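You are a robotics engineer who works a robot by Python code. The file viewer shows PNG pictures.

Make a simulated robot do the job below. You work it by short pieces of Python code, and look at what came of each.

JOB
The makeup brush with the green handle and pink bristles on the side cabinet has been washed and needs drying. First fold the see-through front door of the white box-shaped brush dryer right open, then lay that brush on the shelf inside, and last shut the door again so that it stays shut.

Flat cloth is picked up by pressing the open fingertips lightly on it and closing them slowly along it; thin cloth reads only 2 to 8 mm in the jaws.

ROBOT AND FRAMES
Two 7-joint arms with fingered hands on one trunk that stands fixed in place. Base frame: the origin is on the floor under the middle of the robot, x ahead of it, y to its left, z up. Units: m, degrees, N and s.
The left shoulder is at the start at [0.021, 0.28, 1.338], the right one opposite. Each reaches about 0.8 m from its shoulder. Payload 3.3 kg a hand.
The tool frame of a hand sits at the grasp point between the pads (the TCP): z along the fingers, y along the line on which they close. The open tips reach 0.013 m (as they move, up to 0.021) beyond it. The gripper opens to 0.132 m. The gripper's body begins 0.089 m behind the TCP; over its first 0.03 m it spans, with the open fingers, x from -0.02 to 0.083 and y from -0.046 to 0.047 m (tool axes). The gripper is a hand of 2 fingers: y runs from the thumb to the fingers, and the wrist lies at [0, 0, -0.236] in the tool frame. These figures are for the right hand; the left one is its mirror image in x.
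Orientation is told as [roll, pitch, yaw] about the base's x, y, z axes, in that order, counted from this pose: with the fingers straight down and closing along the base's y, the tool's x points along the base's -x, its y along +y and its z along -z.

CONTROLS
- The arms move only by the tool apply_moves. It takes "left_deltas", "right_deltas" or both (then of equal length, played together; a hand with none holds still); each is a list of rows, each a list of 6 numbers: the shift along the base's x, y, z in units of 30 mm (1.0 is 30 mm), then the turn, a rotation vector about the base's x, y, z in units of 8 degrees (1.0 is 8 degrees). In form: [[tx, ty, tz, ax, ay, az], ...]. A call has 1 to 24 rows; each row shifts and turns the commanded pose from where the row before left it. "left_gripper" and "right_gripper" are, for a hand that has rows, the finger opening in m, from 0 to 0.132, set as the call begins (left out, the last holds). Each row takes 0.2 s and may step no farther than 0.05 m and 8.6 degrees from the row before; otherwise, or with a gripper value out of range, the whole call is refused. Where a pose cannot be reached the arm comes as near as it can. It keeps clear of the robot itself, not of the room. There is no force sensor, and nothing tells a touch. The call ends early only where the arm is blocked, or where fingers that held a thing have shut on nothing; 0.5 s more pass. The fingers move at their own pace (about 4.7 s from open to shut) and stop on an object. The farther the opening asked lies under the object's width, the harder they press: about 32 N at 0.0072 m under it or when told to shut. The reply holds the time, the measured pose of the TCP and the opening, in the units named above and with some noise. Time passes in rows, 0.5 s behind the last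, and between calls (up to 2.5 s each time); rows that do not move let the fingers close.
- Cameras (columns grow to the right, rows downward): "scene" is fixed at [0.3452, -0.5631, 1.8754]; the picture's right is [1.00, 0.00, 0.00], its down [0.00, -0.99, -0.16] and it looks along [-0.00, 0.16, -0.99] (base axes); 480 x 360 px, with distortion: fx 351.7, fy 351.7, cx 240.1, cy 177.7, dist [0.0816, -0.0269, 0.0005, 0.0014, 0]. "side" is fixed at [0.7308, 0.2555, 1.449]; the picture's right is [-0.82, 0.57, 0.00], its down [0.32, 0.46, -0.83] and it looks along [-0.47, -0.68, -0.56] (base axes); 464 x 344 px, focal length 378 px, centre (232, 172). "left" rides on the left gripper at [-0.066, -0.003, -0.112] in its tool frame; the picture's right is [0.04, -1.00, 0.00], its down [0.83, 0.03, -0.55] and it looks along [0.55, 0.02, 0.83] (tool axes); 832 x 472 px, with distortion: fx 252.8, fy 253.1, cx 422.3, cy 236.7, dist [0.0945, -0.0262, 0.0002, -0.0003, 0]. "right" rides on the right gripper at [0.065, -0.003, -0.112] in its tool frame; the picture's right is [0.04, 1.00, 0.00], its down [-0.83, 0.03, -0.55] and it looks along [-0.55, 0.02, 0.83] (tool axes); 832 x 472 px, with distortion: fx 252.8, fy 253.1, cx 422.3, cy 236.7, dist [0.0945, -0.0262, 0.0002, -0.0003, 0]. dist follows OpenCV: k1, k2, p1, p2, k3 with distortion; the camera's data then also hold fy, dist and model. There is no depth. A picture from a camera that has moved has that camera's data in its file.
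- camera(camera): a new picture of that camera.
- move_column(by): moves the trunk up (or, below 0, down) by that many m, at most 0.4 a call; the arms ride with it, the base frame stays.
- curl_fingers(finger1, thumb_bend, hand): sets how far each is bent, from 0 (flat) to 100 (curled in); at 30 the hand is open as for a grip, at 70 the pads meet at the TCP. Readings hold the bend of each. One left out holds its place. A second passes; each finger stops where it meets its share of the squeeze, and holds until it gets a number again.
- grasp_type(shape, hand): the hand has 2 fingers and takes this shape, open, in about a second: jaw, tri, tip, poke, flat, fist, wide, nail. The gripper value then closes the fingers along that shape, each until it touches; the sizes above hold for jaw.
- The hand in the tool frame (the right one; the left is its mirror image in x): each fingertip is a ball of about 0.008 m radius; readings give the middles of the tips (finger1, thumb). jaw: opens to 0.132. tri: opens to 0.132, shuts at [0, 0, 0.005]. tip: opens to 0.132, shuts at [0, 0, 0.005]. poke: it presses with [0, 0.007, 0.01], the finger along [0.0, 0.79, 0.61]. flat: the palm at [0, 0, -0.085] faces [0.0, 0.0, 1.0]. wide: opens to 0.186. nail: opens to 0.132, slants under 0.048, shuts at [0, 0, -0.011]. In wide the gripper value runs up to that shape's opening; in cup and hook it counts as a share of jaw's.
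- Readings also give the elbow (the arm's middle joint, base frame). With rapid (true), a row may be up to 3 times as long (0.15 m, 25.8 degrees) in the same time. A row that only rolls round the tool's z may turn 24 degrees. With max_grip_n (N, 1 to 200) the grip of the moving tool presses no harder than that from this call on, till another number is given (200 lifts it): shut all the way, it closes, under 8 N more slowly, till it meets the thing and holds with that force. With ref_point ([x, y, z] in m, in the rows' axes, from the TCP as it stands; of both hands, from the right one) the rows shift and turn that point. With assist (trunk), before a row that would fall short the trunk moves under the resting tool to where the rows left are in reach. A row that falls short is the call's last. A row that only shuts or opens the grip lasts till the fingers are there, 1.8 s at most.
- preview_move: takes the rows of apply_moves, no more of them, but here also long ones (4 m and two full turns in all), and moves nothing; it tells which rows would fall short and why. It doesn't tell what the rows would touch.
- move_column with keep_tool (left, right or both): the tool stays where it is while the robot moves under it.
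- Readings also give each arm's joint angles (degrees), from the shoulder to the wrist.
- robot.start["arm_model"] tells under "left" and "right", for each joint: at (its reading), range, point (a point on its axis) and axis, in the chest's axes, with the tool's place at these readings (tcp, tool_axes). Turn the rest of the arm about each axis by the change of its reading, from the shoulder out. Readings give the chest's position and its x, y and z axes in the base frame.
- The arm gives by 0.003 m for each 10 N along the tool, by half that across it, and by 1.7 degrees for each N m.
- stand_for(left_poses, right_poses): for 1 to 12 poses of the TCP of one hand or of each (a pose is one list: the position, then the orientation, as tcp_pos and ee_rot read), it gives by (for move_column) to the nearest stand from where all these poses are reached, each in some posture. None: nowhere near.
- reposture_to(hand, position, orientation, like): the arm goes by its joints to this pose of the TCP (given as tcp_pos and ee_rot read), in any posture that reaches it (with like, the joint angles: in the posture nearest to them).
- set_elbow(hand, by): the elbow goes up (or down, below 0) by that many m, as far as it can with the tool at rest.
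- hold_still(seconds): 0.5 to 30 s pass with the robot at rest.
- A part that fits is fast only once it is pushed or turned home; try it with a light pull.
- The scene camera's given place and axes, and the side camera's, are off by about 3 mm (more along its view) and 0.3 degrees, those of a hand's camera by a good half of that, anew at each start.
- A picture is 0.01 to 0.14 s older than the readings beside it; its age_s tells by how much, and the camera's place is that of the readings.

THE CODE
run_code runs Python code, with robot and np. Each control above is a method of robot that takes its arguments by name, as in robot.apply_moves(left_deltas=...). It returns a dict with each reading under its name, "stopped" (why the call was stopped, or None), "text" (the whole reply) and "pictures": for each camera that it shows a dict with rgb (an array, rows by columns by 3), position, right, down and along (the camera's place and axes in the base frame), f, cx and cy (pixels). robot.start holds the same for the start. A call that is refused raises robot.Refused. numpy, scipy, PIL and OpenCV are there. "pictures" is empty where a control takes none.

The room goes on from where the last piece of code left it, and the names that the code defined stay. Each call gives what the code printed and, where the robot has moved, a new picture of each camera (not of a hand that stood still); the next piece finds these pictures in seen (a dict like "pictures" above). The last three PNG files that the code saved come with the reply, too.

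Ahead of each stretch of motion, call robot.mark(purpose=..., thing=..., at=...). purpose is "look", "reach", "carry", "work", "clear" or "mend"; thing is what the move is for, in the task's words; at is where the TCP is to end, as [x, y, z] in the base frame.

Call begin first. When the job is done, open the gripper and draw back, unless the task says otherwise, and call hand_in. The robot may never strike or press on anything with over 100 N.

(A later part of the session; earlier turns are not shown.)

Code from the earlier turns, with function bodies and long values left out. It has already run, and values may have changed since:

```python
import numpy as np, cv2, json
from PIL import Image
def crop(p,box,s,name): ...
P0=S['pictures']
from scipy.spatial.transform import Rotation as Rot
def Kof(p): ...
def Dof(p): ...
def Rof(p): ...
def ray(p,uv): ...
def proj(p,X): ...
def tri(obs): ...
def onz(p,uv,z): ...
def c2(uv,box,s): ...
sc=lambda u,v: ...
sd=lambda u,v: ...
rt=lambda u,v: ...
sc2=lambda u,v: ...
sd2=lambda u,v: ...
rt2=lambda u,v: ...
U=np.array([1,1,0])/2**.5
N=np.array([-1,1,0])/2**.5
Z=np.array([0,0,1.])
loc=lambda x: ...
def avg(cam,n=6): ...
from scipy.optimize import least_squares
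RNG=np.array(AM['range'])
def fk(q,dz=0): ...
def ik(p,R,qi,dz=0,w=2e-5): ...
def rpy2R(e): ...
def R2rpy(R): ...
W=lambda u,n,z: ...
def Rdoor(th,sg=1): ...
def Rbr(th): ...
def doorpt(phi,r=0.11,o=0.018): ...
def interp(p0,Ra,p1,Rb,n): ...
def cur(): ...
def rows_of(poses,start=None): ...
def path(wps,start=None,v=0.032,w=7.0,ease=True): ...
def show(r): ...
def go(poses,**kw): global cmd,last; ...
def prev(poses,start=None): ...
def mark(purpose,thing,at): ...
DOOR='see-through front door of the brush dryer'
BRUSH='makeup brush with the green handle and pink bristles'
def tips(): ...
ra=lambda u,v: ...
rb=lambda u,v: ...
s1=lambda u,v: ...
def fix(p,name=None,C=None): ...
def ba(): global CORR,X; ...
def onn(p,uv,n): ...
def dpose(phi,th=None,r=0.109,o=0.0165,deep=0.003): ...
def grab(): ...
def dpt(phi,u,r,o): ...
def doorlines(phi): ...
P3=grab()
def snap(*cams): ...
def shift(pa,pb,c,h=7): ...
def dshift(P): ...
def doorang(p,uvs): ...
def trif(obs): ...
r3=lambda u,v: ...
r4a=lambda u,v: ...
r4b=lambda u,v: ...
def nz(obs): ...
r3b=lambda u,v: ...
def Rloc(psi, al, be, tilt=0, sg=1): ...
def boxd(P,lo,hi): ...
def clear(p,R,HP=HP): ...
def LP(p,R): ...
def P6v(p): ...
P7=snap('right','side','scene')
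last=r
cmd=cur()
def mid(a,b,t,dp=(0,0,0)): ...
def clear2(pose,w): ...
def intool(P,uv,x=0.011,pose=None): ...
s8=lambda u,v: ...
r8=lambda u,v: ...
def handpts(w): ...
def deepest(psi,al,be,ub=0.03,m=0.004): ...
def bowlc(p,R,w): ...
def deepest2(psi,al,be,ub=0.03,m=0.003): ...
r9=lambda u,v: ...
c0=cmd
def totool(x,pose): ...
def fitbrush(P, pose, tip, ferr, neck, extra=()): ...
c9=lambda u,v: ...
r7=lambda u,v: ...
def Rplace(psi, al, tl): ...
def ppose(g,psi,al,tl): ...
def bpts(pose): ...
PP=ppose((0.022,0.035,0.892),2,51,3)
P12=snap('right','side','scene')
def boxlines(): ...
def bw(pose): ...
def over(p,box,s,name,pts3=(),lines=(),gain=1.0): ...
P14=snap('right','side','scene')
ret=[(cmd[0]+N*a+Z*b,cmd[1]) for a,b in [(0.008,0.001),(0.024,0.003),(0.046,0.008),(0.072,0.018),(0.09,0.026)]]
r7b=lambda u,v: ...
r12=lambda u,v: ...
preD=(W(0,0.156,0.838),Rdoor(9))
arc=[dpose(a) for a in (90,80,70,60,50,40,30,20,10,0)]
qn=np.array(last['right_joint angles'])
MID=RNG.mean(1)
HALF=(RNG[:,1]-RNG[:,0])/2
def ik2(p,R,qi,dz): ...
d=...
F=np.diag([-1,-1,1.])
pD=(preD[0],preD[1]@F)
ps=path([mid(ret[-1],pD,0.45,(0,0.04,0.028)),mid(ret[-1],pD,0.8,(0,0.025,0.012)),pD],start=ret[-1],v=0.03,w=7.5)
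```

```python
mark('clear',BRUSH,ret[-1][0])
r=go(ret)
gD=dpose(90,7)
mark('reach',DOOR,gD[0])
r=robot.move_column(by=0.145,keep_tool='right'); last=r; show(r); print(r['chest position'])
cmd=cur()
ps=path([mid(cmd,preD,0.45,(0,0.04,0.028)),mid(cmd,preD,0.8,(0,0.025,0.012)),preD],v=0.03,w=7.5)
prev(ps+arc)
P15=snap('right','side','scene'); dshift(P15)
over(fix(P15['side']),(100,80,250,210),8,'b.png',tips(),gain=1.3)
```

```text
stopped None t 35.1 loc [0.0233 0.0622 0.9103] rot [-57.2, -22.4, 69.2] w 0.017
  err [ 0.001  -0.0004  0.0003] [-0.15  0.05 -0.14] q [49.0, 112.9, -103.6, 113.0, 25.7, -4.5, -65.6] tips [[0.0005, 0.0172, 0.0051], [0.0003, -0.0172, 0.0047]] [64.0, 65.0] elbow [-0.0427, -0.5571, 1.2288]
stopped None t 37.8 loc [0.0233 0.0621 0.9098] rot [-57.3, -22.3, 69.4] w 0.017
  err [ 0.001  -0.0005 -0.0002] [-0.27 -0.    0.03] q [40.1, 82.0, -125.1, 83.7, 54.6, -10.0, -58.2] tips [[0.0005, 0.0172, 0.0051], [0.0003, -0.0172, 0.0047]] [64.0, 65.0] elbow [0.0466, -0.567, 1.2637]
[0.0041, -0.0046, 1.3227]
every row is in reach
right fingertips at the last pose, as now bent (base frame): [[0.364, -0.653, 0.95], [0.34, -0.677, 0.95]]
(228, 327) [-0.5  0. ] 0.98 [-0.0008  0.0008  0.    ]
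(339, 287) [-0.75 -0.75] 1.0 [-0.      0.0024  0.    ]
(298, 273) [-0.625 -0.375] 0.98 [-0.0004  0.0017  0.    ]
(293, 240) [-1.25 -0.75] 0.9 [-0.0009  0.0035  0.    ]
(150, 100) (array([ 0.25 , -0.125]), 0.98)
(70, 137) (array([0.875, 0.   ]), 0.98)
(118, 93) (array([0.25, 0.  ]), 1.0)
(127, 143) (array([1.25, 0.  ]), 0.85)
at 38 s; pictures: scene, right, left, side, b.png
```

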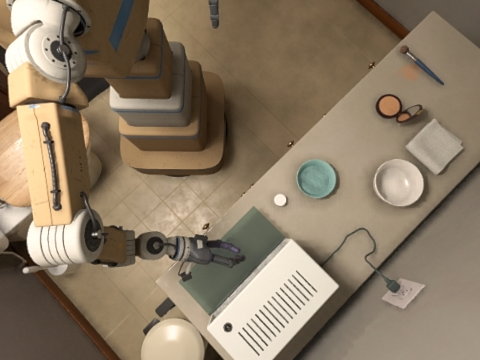

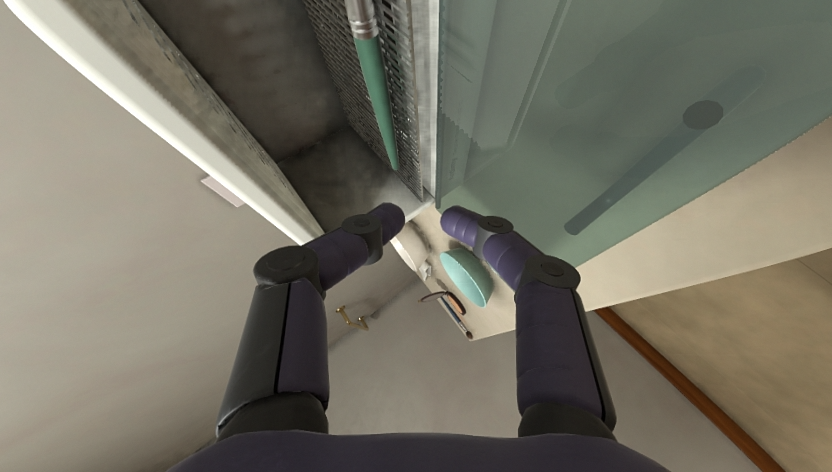

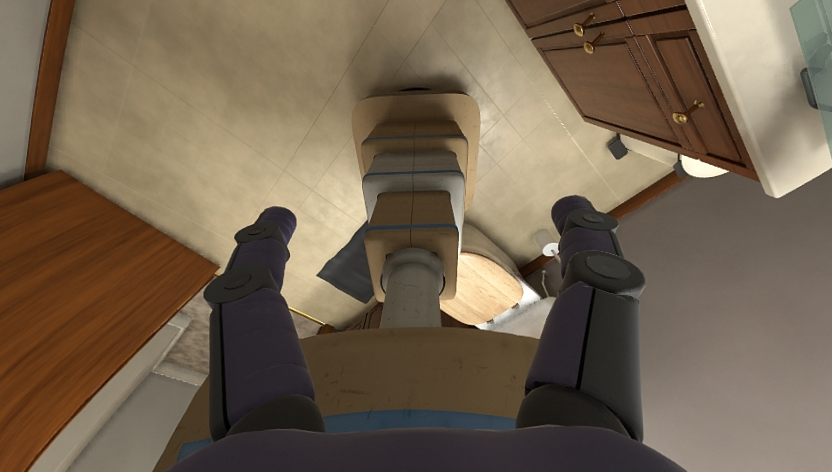

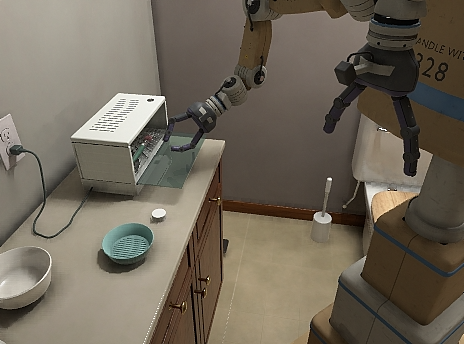

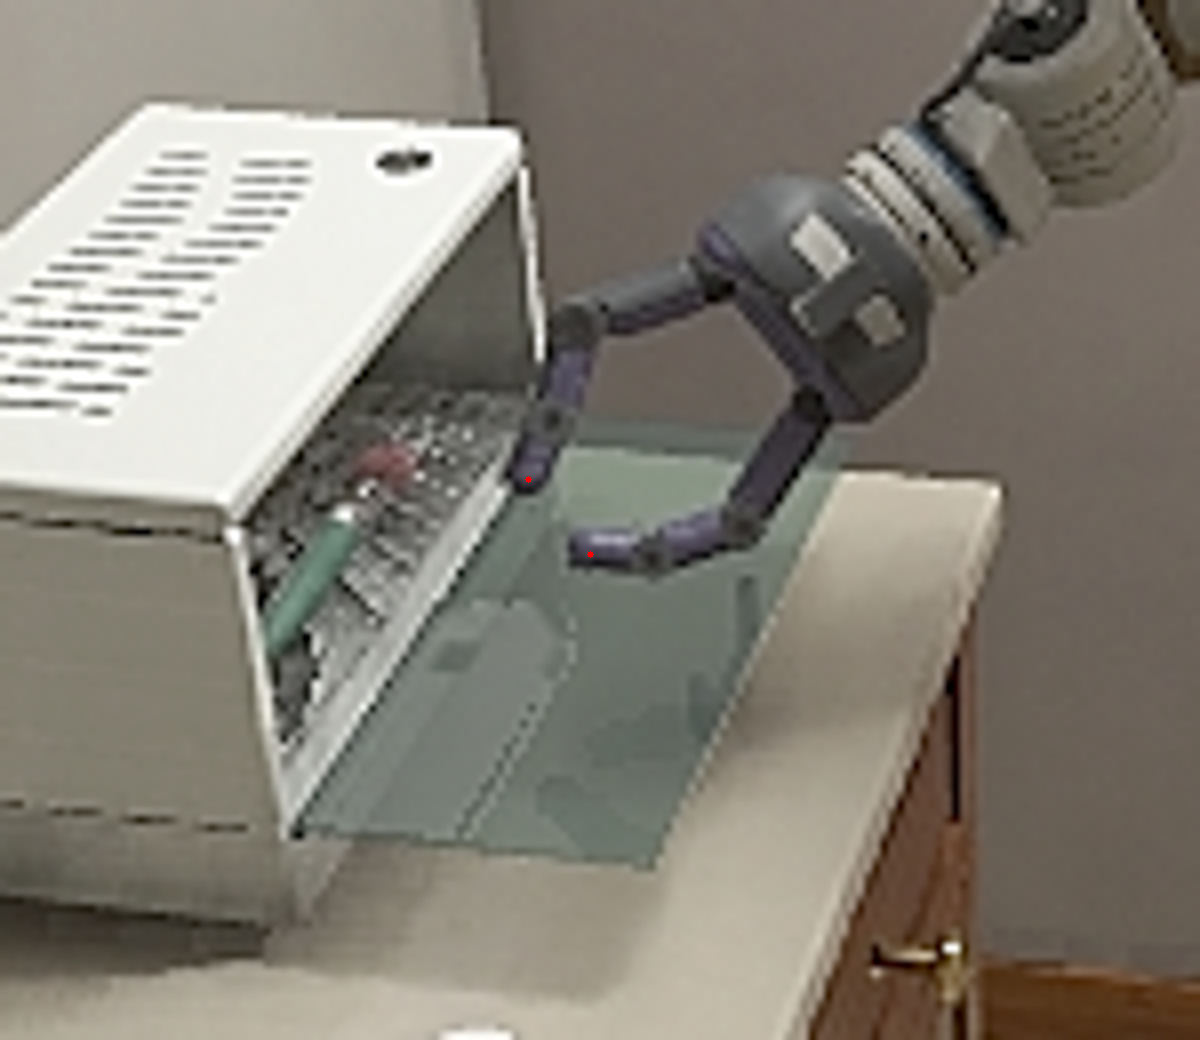

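```python
preD=(W(-0.001,0.154,0.8345),Rdoor(8))
ps=path([mid(cmd,preD,0.45,(0,0.04,0.03)),mid(cmd,preD,0.8,(0,0.025,0.013)),preD],v=0.03,w=7)
print(len(ps),np.min([clear2(p,min(0.097,0.018+0.0075*(i+1))) for i,p in enumerate(ps)],0))
r=go(ps,right_gripper=0.095)
P16=snap('right','side','scene')
over(fix(P16['right']),(150,110,690,310),3,'a.png',tips(),doorlines(90))
over(fix(P16['side']),(60,70,290,240),6,'b.png',tips(),doorlines(90))
```

```text
14 [0.064  0.1236 0.1179 0.0847 0.0146 0.0248 0.1428 0.2147]
stopped None t 41.7 loc [-0.0012  0.1531  0.834 ] rot [0.7, -82.0, -45.6] w 0.091
  err [-0.0002 -0.0009 -0.0005] [ 0.07 -0.07  0.09] q [-19.6, 23.3, -30.7, 62.2, 71.9, -2.1, -32.6] tips [[0.0002, 0.0551, 0.0046], [-0.0002, -0.0559, 0.0046]] [42.0, 43.0] elbow [-0.0503, -0.3828, 1.0587]
at 42 s; pictures: scene, right, side, a.png, b.png
```

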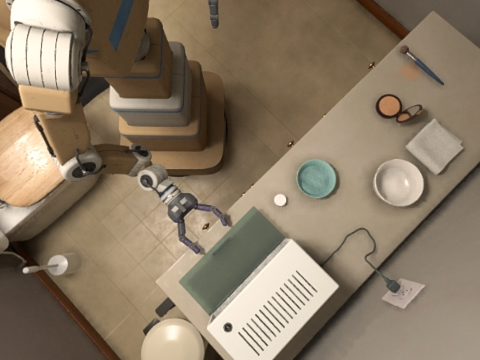

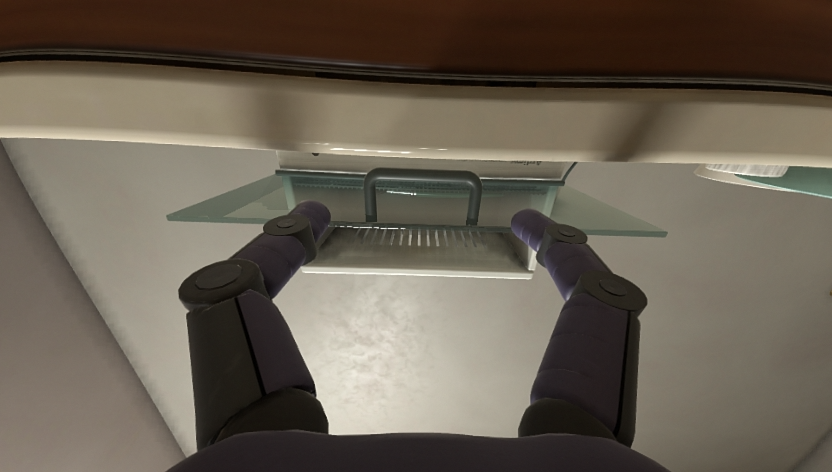

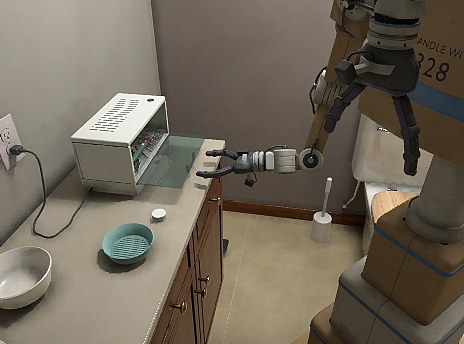

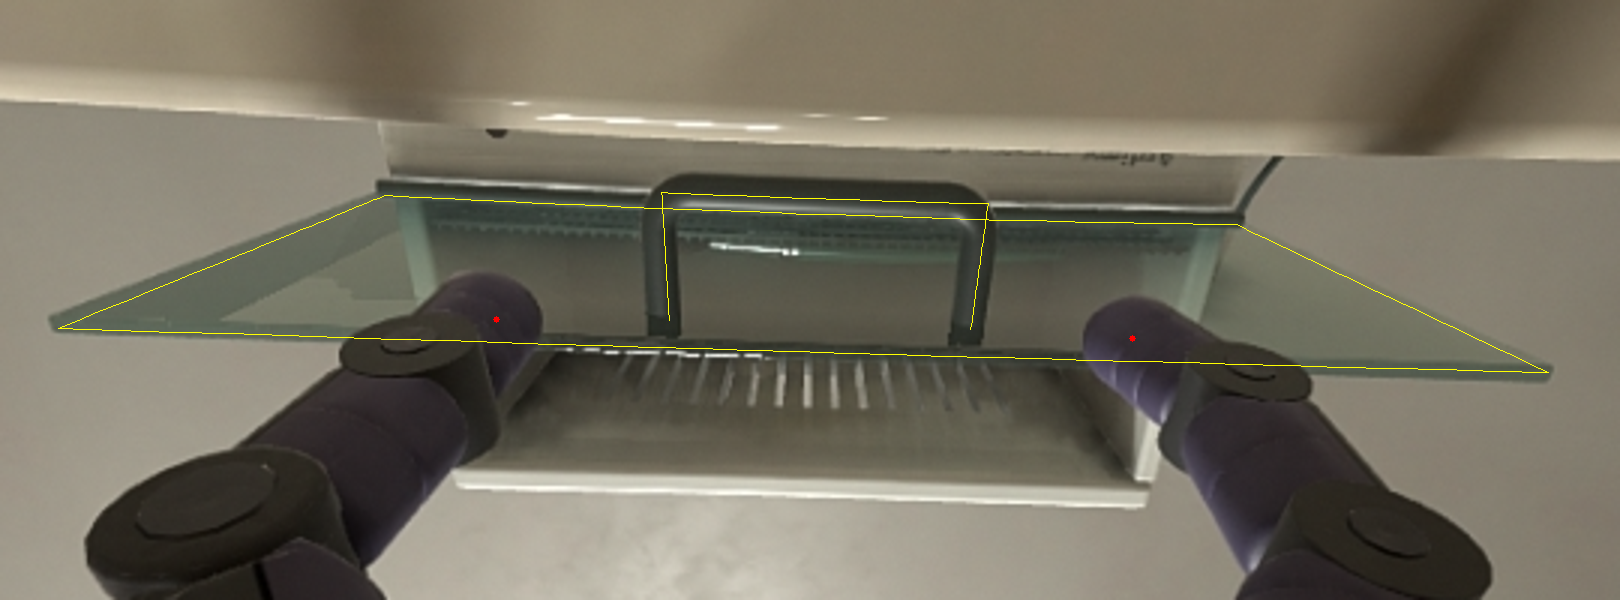

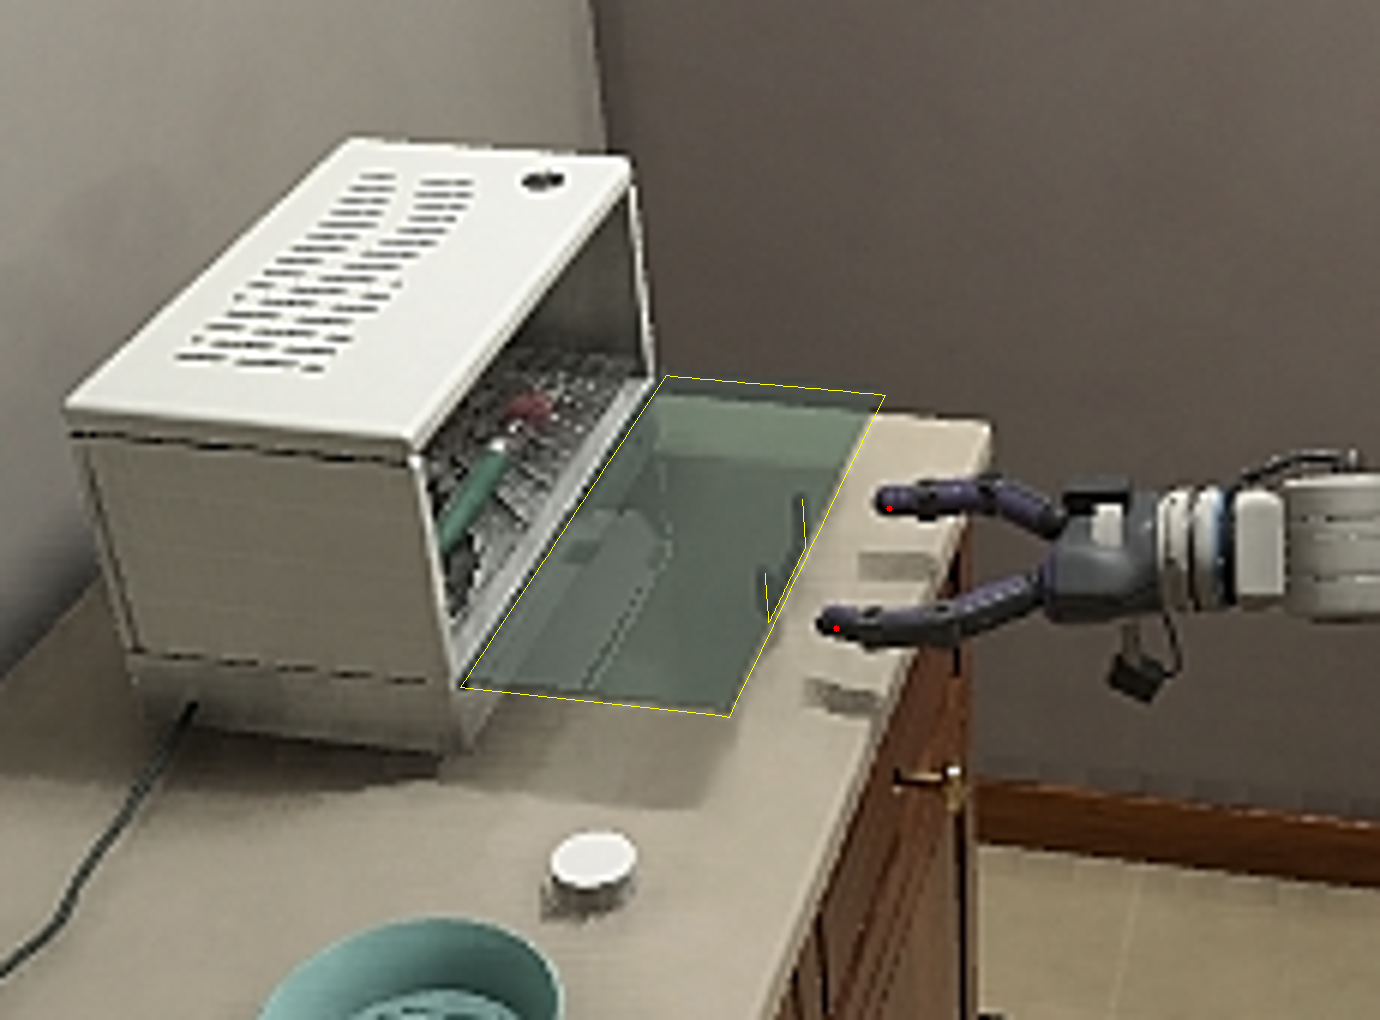

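```python
def dp2(a,o=0.0185):
    p,R=dpose(a,o=o); return p-U*0.0005+N*0.0003,R
gD=dp2(90)
mark('reach',DOOR,gD[0])
r=go(path([gD],v=0.022))
r=go([cmd],right_gripper=0.062,max_grip_n=18)
assert 0.064<r['right_width']<0.08
mark('work',DOOR,dp2(0,0.016)[0])
r=go([dp2(a) for a in (88,84,78,71,64,57,50,43,36,29,22,16,11,8)])
P17=snap('right','side','scene'); dshift(P17)
over(fix(P17['right']),(60,110,770,330),2,'a.png',tips(),doorlines(8))
over(fix(P17['side']),(60,50,260,210),6,'b.png',tips(),doorlines(8))
```

```text
stopped None t 43.0 loc [-0.0024  0.1074  0.83  ] rot [4.8, -83.7, -49.7] w 0.091
  err [-0.0019  0.0011  0.0008] [ 0.57 -0.18  0.07] q [-11.7, 22.6, -27.3, 49.1, 66.5, 2.5, -26.6] tips [[0.0002, 0.0551, 0.0046], [-0.0002, -0.0559, 0.0046]] [42.0, 43.0] elbow [-0.012, -0.3799, 1.0508]
stopped None t 44.5 loc [-0.0034  0.104   0.8316] rot [4.0, -83.8, -49.0] w 0.0645
  err [-0.0029 -0.0023  0.0024] [ 0.44 -0.17 -0.02] q [-11.6, 22.7, -27.2, 49.2, 66.4, 2.3, -26.8] tips [[0.0003, 0.0378, 0.0057], [-0.0002, -0.0442, 0.0039]] [52.0, 48.0] elbow [-0.0106, -0.3819, 1.0474]
stopped None t 47.9 loc [-0.0004  0.0315  0.9477] rot [-0.2, -16.1, -44.8] w 0.0654
  err [ 0.0001 -0.0014 -0.0028] [0.2  0.47 0.14] q [19.1, 72.5, -12.0, 75.0, -78.0, -27.0, 29.2] tips [[0.0003, 0.0378, 0.0057], [0.0003, -0.0451, 0.0044]] [52.0, 48.0] elbow [0.0746, -0.5563, 1.2438]
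(228, 327) [-2.125 -0.625] 0.98 [-0.0026  0.0046  0.    ]
(339, 287) [-3.125 -3.   ] 1.0 [-0.0002  0.0099  0.    ]
(298, 273) [-3.125 -2.125] 0.96 [-0.0018  0.0088  0.    ]
(293, 240) [-3.875 -2.   ] 0.97 [-0.0033  0.0102  0.    ]
(150, 100) (array([ 1.625, -0.125]), 0.94)
(70, 137) (array([3.5 , 0.25]), 0.96)
(118, 93) (array([1.5, 0. ]), 0.99)
(127, 143) (array([ 4.375, -0.25 ]), 0.81)
at 48 s; pictures: scene, right, side, a.png, b.png
```

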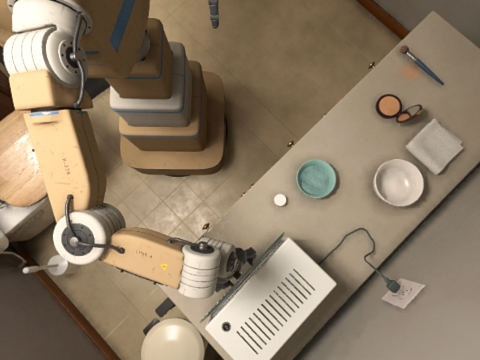

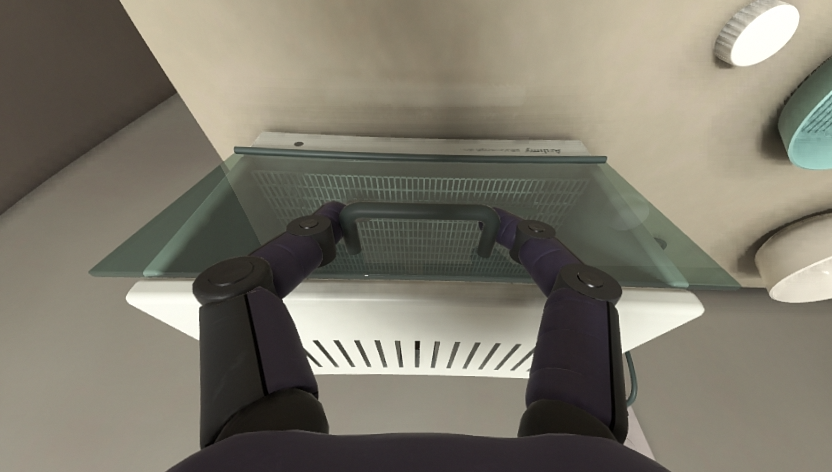

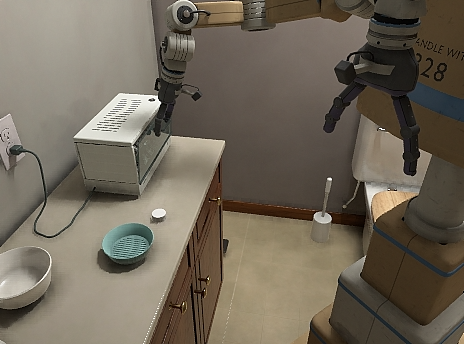

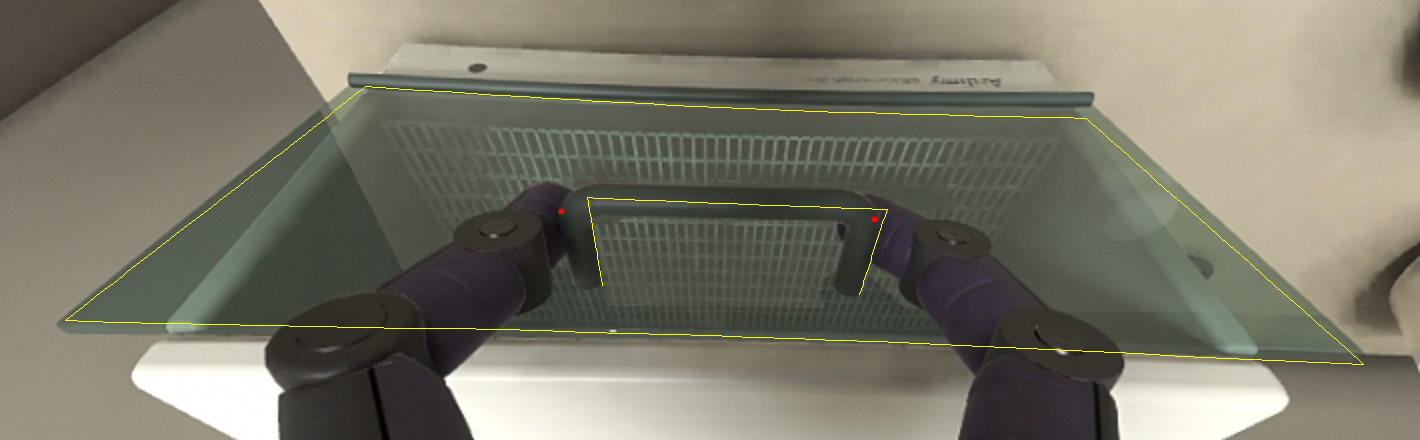

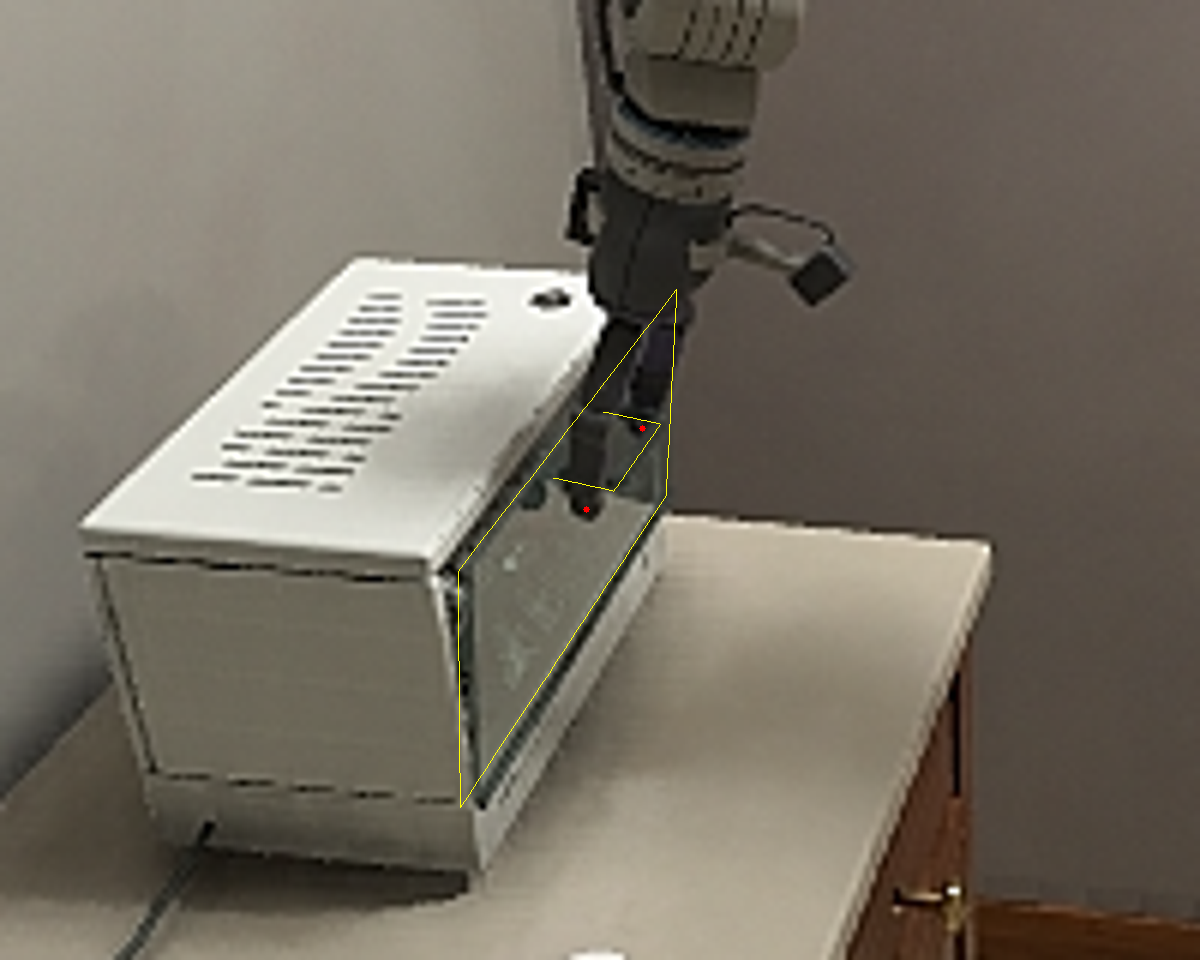

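```python
def enh(p,box,s,name,lo=None,hi=None):
    im=Image.fromarray(p['rgb']).crop(box); a=np.array(im.resize((im.width*s,im.height*s),Image.BICUBIC)).astype(float)
    lo=np.percentile(a,2) if lo is None else lo; hi=np.percentile(a,90) if hi is None else hi
    Image.fromarray(np.clip((a-lo)/(hi-lo)*255,0,255).astype(np.uint8)).save(name)
enh(P17['right'],(240,150,610,300),4,'a.png',30,130)
enh(P17['side'],(120,100,180,195),11,'b.png',20,170)
for uv in [(420,272),(420,250),(420,178)]: print(loc(onz(fix(P17['right']),uv,0.868)))
r17=lambda u,v:(P17['right'],c2((u,v),(60,110),2)); s17=lambda u,v:(P17['side'],c2((u,v),(60,50),6))
print(trif([r17(1093,99),s17(482,805)]))
for z in (0.846,0.848,0.850,0.852):
    a,b=loc(onz(fix(P17['right']),r17(349,79)[1],z)),loc(onz(fix(P17['right']),r17(1093,99)[1],z)); print(a,b,np.linalg.norm(a-b))
    a,b=loc(onz(fix(P3['right']),r3(309,74)[1],z)),loc(onz(fix(P3['right']),r3(1041,107)[1],z)); print('   before',a,b,np.linalg.norm(a-b))
over(fix(P17['scene']),(190,210,360,360),6,'c.png')
```

```text
[ 0.0006 -0.1423  0.868 ]
[-0.001  -0.0971  0.868 ]
[-0.0042 -0.0003  0.868 ]
(array([0.1472, 0.0093, 0.8484]), [array([ 0. , -0.2]), array([-0., -0.])])
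[-0.1562  0.0015  0.846 ] [0.1491 0.0076 0.846 ] 0.305399719654292
   before [-0.1517 -0.0006  0.846 ] [ 0.1521 -0.      0.846 ] 0.30378686192020765
[-0.1546  0.0028  0.848 ] [0.1475 0.0089 0.848 ] 0.3022126682811911
   before [-0.1503  0.0004  0.848 ] [0.1506 0.001  0.848 ] 0.30082999416864636
[-0.153   0.0041  0.85  ] [0.1459 0.0101 0.85  ] 0.2990256169080901
   before [-0.1488  0.0014  0.85  ] [0.149 0.002 0.85 ] 0.29787312641708497
[-0.1515  0.0054  0.852 ] [0.1443 0.0114 0.852 ] 0.29583856553498916
   before [-0.1474  0.0024  0.852 ] [0.1475 0.003  0.852 ] 0.29491625866552357
at 48 s; pictures: a.png, b.png, c.png
```

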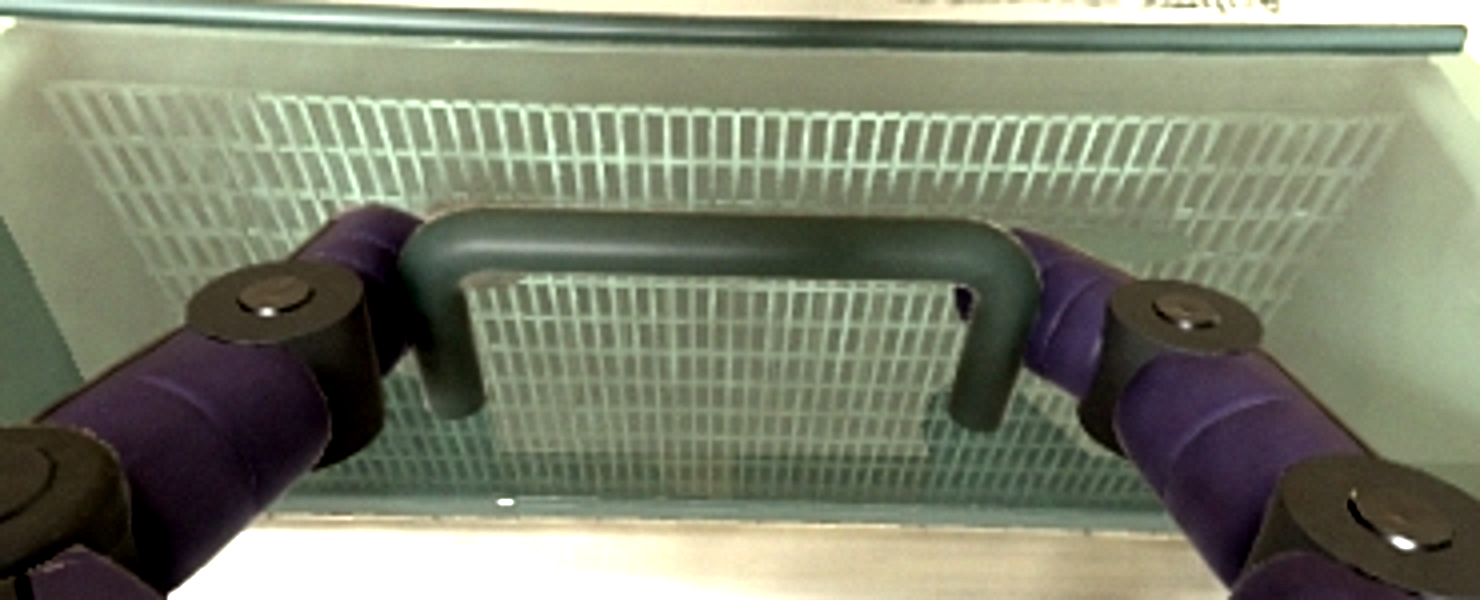

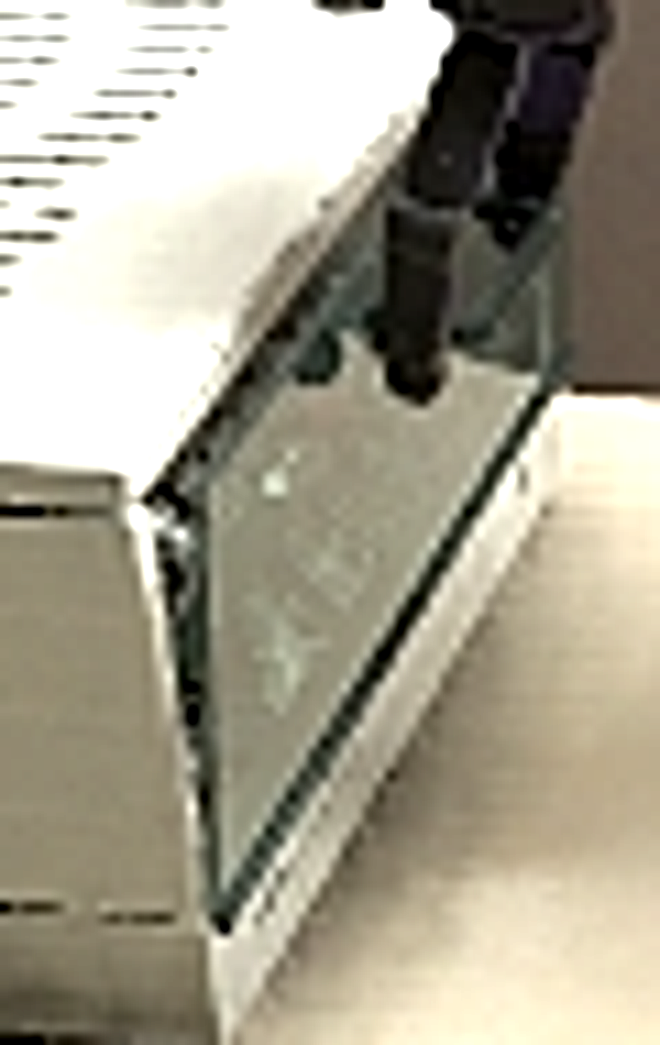

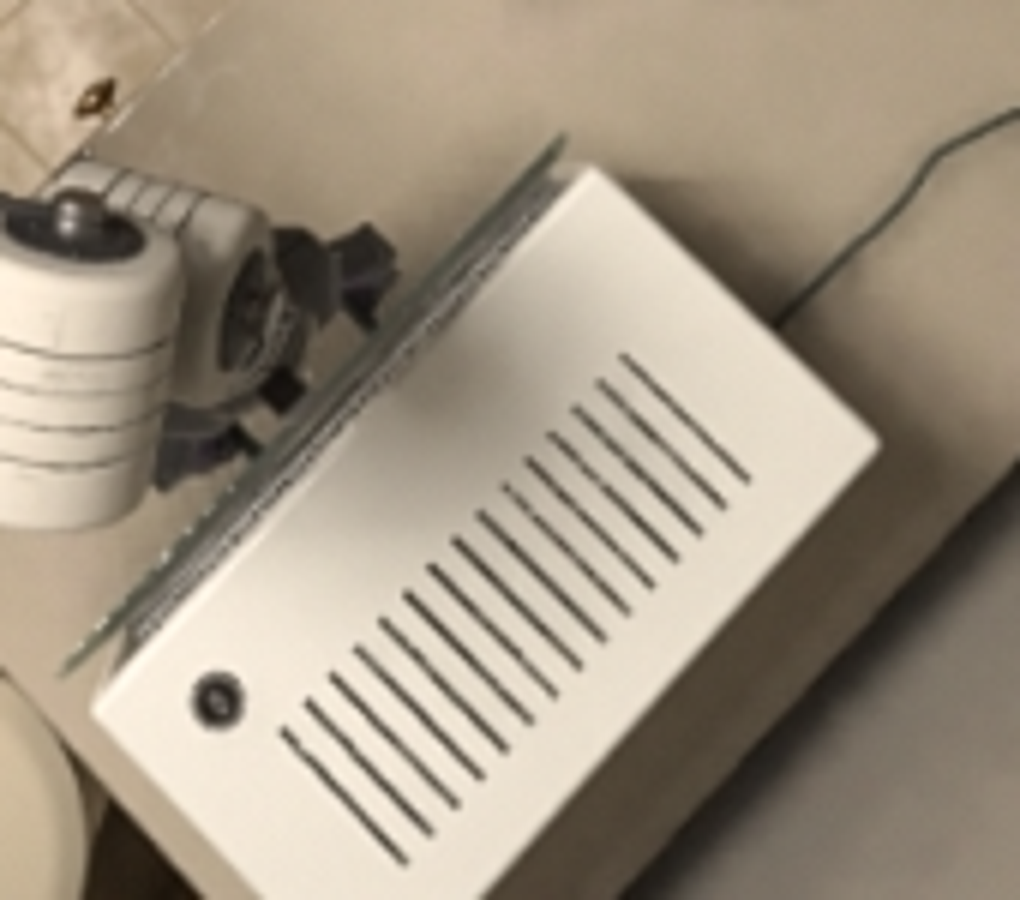

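```python
a=[loc(onz(fix(P17['right']),r17(*uv)[1],0.9725)) for uv in [(57,322),(1364,350)]]
b=[loc(onz(fix(P3['right']),r3(*uv)[1],0.973)) for uv in [(22,316),(1291,358)]]
gap=(a[0][1]+a[1][1])/2-(b[0][1]+b[1][1])/2-0.0053
print(a,b,gap)
assert 0.005<gap<0.015
d=gap*0.109/0.125+0.002
c0=cmd; th0=80-8*74/90
ps=[(c0[0]-N*d*t+Z*0.0005*t,Rdoor(th0+4*t)) for t in (0.4,0.7,0.9,1.0)]
mark('work',DOOR,ps[-1][0])
r=go(ps)
P18=snap('right','side','scene'); dshift(P18)
over(fix(P18['right']),(60,110,770,330),2,'a.png')
over(fix(P18['side']),(60,50,260,210),6,'b.png')
over(fix(P18['scene']),(190,210,360,360),6,'c.png')
```

```text
[array([-0.1508,  0.0178,  0.9725]), array([0.1429, 0.0245, 0.9725])] [array([-0.1468,  0.0005,  0.973 ]), array([0.1476, 0.0004, 0.973 ])] 0.015413950368707085
Traceback (most recent call last):
  File "code43", line 6, in <module>
    assert 0.005<gap<0.015
           ^^^^^^^^^^^^^^^
AssertionError
at 48 s; pictures: none, as the robot has not moved
```

```python
d=gap*0.109/0.125+0.0015
c0=cmd; th0=80-8*74/90
ps=[(c0[0]-N*d*t+Z*0.0015*t,Rdoor(th0+6*t)) for t in (0.35,0.68,0.9,1.0)]
mark('work',DOOR,ps[-1][0])
r=go(ps)
P18=snap('right','side','scene'); dshift(P18)
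over(fix(P18['right']),(60,110,770,330),2,'a.png')
over(fix(P18['side']),(60,50,260,210),6,'b.png')
over(fix(P18['scene']),(190,210,360,360),6,'c.png')
```

```text
stopped None t 49.1 loc [0.0003 0.0179 0.9502] rot [-0.4, -10.0, -45.0] w 0.0646
  err [ 0.0008 -0.0001 -0.0018] [ 0.13  0.69 -0.07] q [44.7, 67.5, -29.9, 52.8, -83.1, -26.6, 17.9] tips [[0.0004, 0.0368, 0.0054], [-0.0002, -0.0454, 0.0037]] [52.0, 48.0] elbow [0.1258, -0.544, 1.2516]
(228, 327) [-1.5  -0.25] 0.98 [-0.0022  0.0029  0.    ]
(339, 287) [-2.  -1.5] 1.0 [-0.0009  0.0057  0.    ]
(298, 273) [-1.875 -1.   ] 0.95 [-0.0016  0.0048  0.    ]
(293, 240) [-2.375 -0.875] 0.97 [-0.0027  0.0056  0.    ]
(150, 100) (array([4.25 , 4.375]), 0.28)
(70, 137) (array([2.125, 0.   ]), 0.97)
(118, 93) (array([0.875, 0.   ]), 0.99)
(127, 143) (array([ 2.5, -0.5]), 0.96)
at 49 s; pictures: scene, right, side, a.png, b.png, c.png
```

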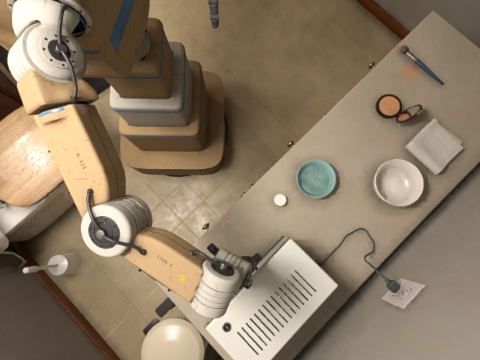

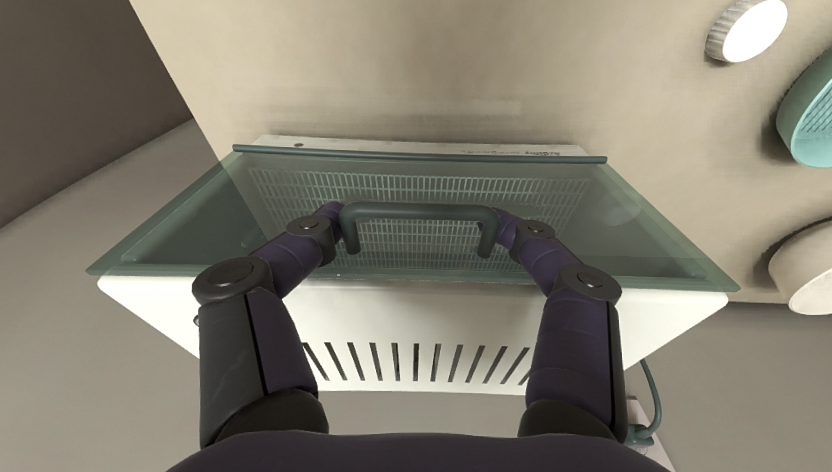

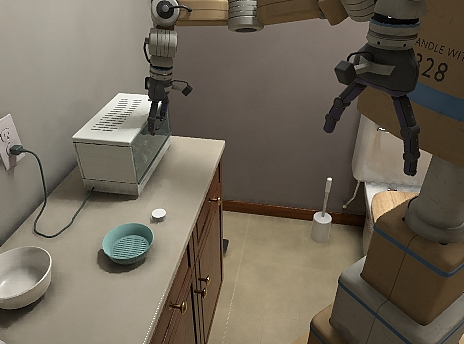

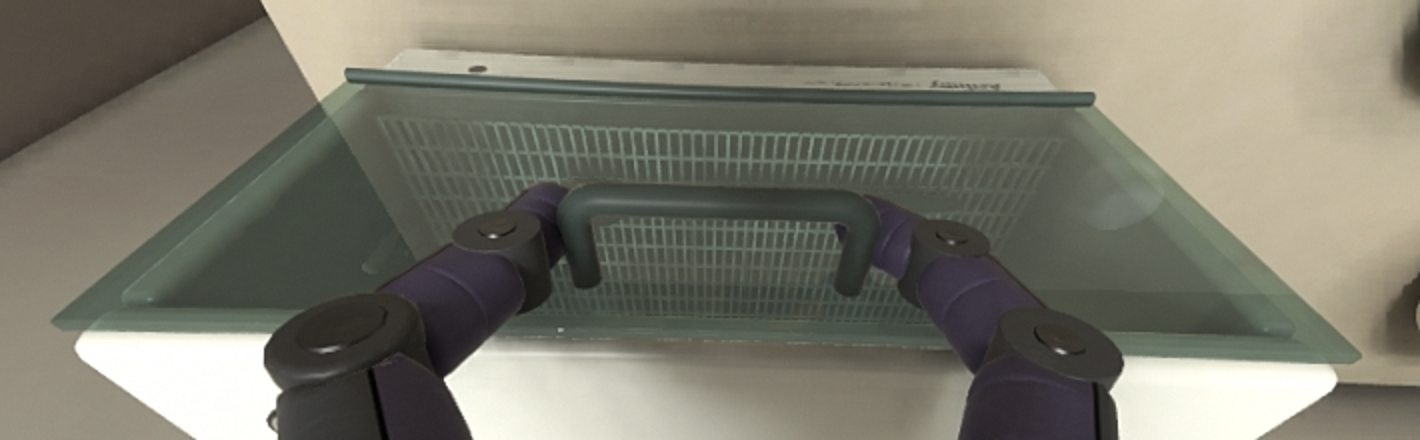

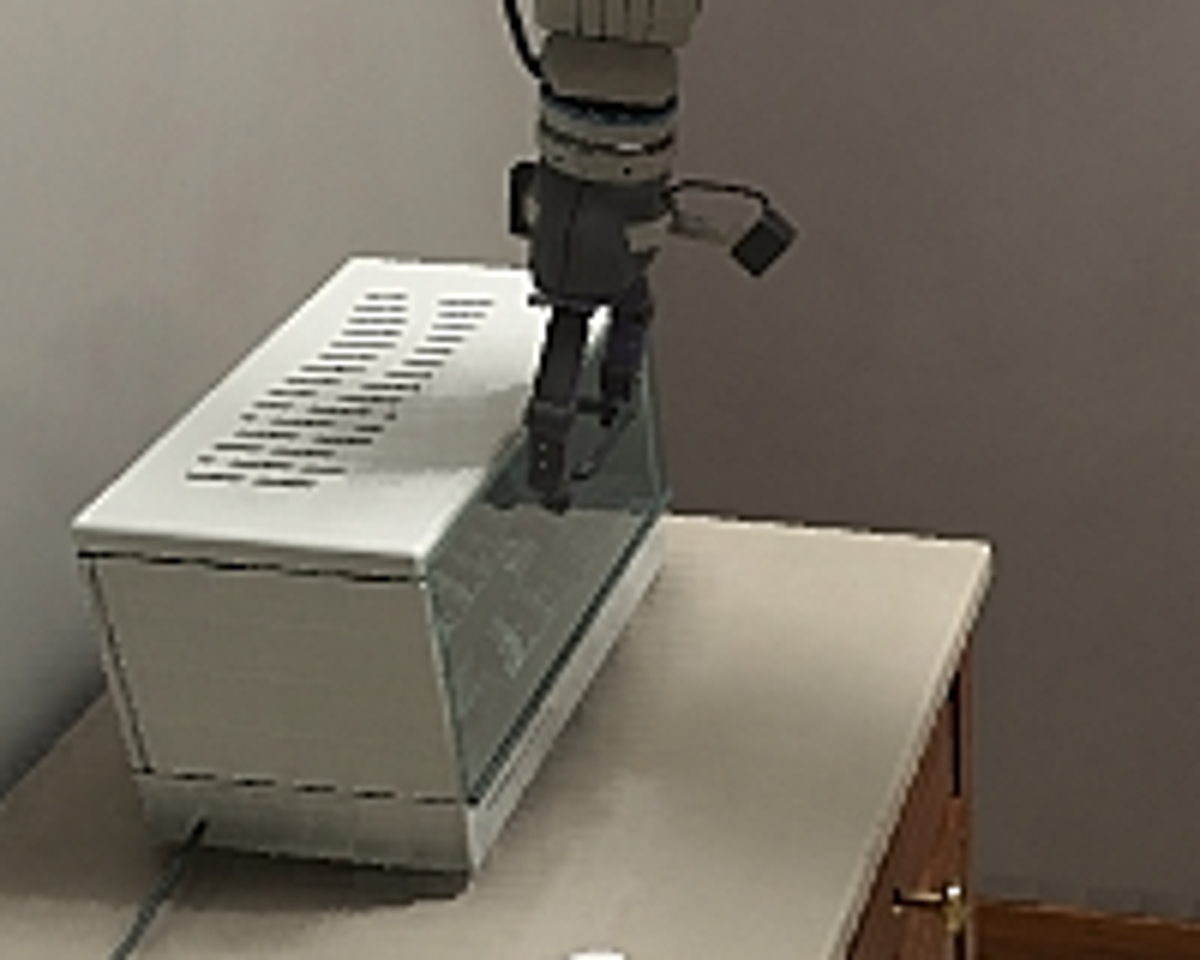

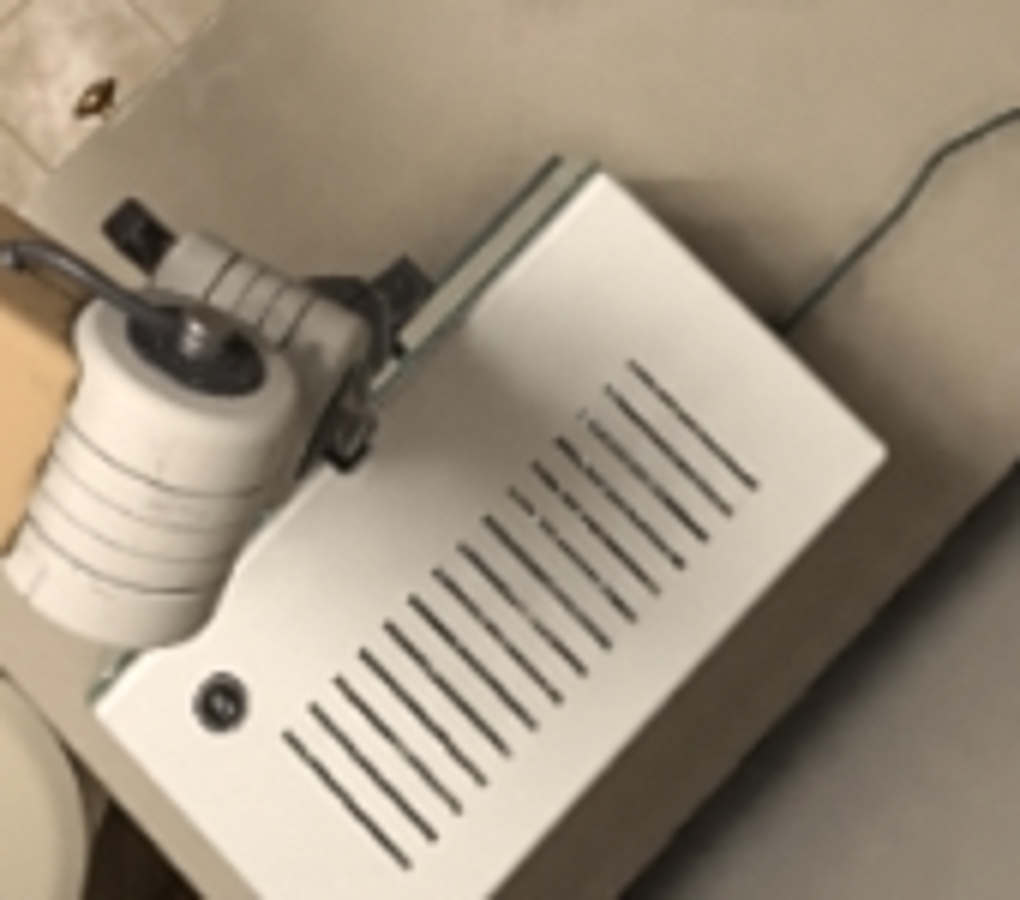

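```python
c0=(cmd[0]-Z*0.0015,cmd[1])
end=(W(0,0.11,1.04),Rdoor(76))
ps=[c0]*3+path([(W(0,0.038,0.995),Rdoor(79)),end],start=c0,v=0.028)
mark('clear',DOOR,end[0])
r=go(ps,right_gripper=0.11)
P19=snap('right','side','scene'); dshift(P19)
enh(P19['right'],(230,140,620,340),4,'a.png',20,170)
over(fix(P19['side']),(55,80,195,210),7,'b.png')
over(fix(P19['scene']),(190,220,360,360),6,'c.png')
for c in [(280,200),(316,178),(398,182),(390,105),(420,65),(435,145)]: print(c,shift(P0['scene'],P19['scene'],c,22))
```

```text
stopped None t 52.1 loc [-0.0002  0.0836  1.0324] rot [0.2, -13.0, -45.2] w 0.1106
  err [-0.0002 -0.0264 -0.0076] [ 0.85  0.57 -0.15] q [68.8, 89.4, -65.3, 96.2, -84.8, -10.2, 51.2] tips [[-0.0003, 0.0641, 0.0045], [-0.0003, -0.0641, 0.0045]] [36.0, 36.0] elbow [0.0528, -0.5716, 1.3228]
(228, 327) [-1.375 -0.125] 0.98 [-0.0021  0.0025  0.    ]
(339, 287) [-1.75  -1.125] 1.0 [-0.0011  0.0047  0.    ]
(298, 273) [-1.875 -0.875] 0.98 [-0.0018  0.0046  0.    ]
(293, 240) [-2.125 -0.5  ] 0.98 [-0.0029  0.0046  0.    ]
(150, 100) (array([ 0.875, -0.25 ]), 0.95)
(70, 137) (array([1.875, 0.   ]), 0.98)
(118, 93) (array([0.875, 0.   ]), 0.99)
(127, 143) (array([ 2.25, -0.5 ]), 0.95)
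(280, 200) (array([ 0.   , -0.125]), 0.82)
(316, 178) (array([-0.25,  0.  ]), 0.38)
(398, 182) (array([0., 0.]), 0.99)
(390, 105) (array([0., 0.]), 1.0)
(420, 65) (array([0., 0.]), 1.0)
(435, 145) (array([0., 0.]), 1.0)
at 52 s; pictures: scene, right, side, a.png, b.png, c.png
```

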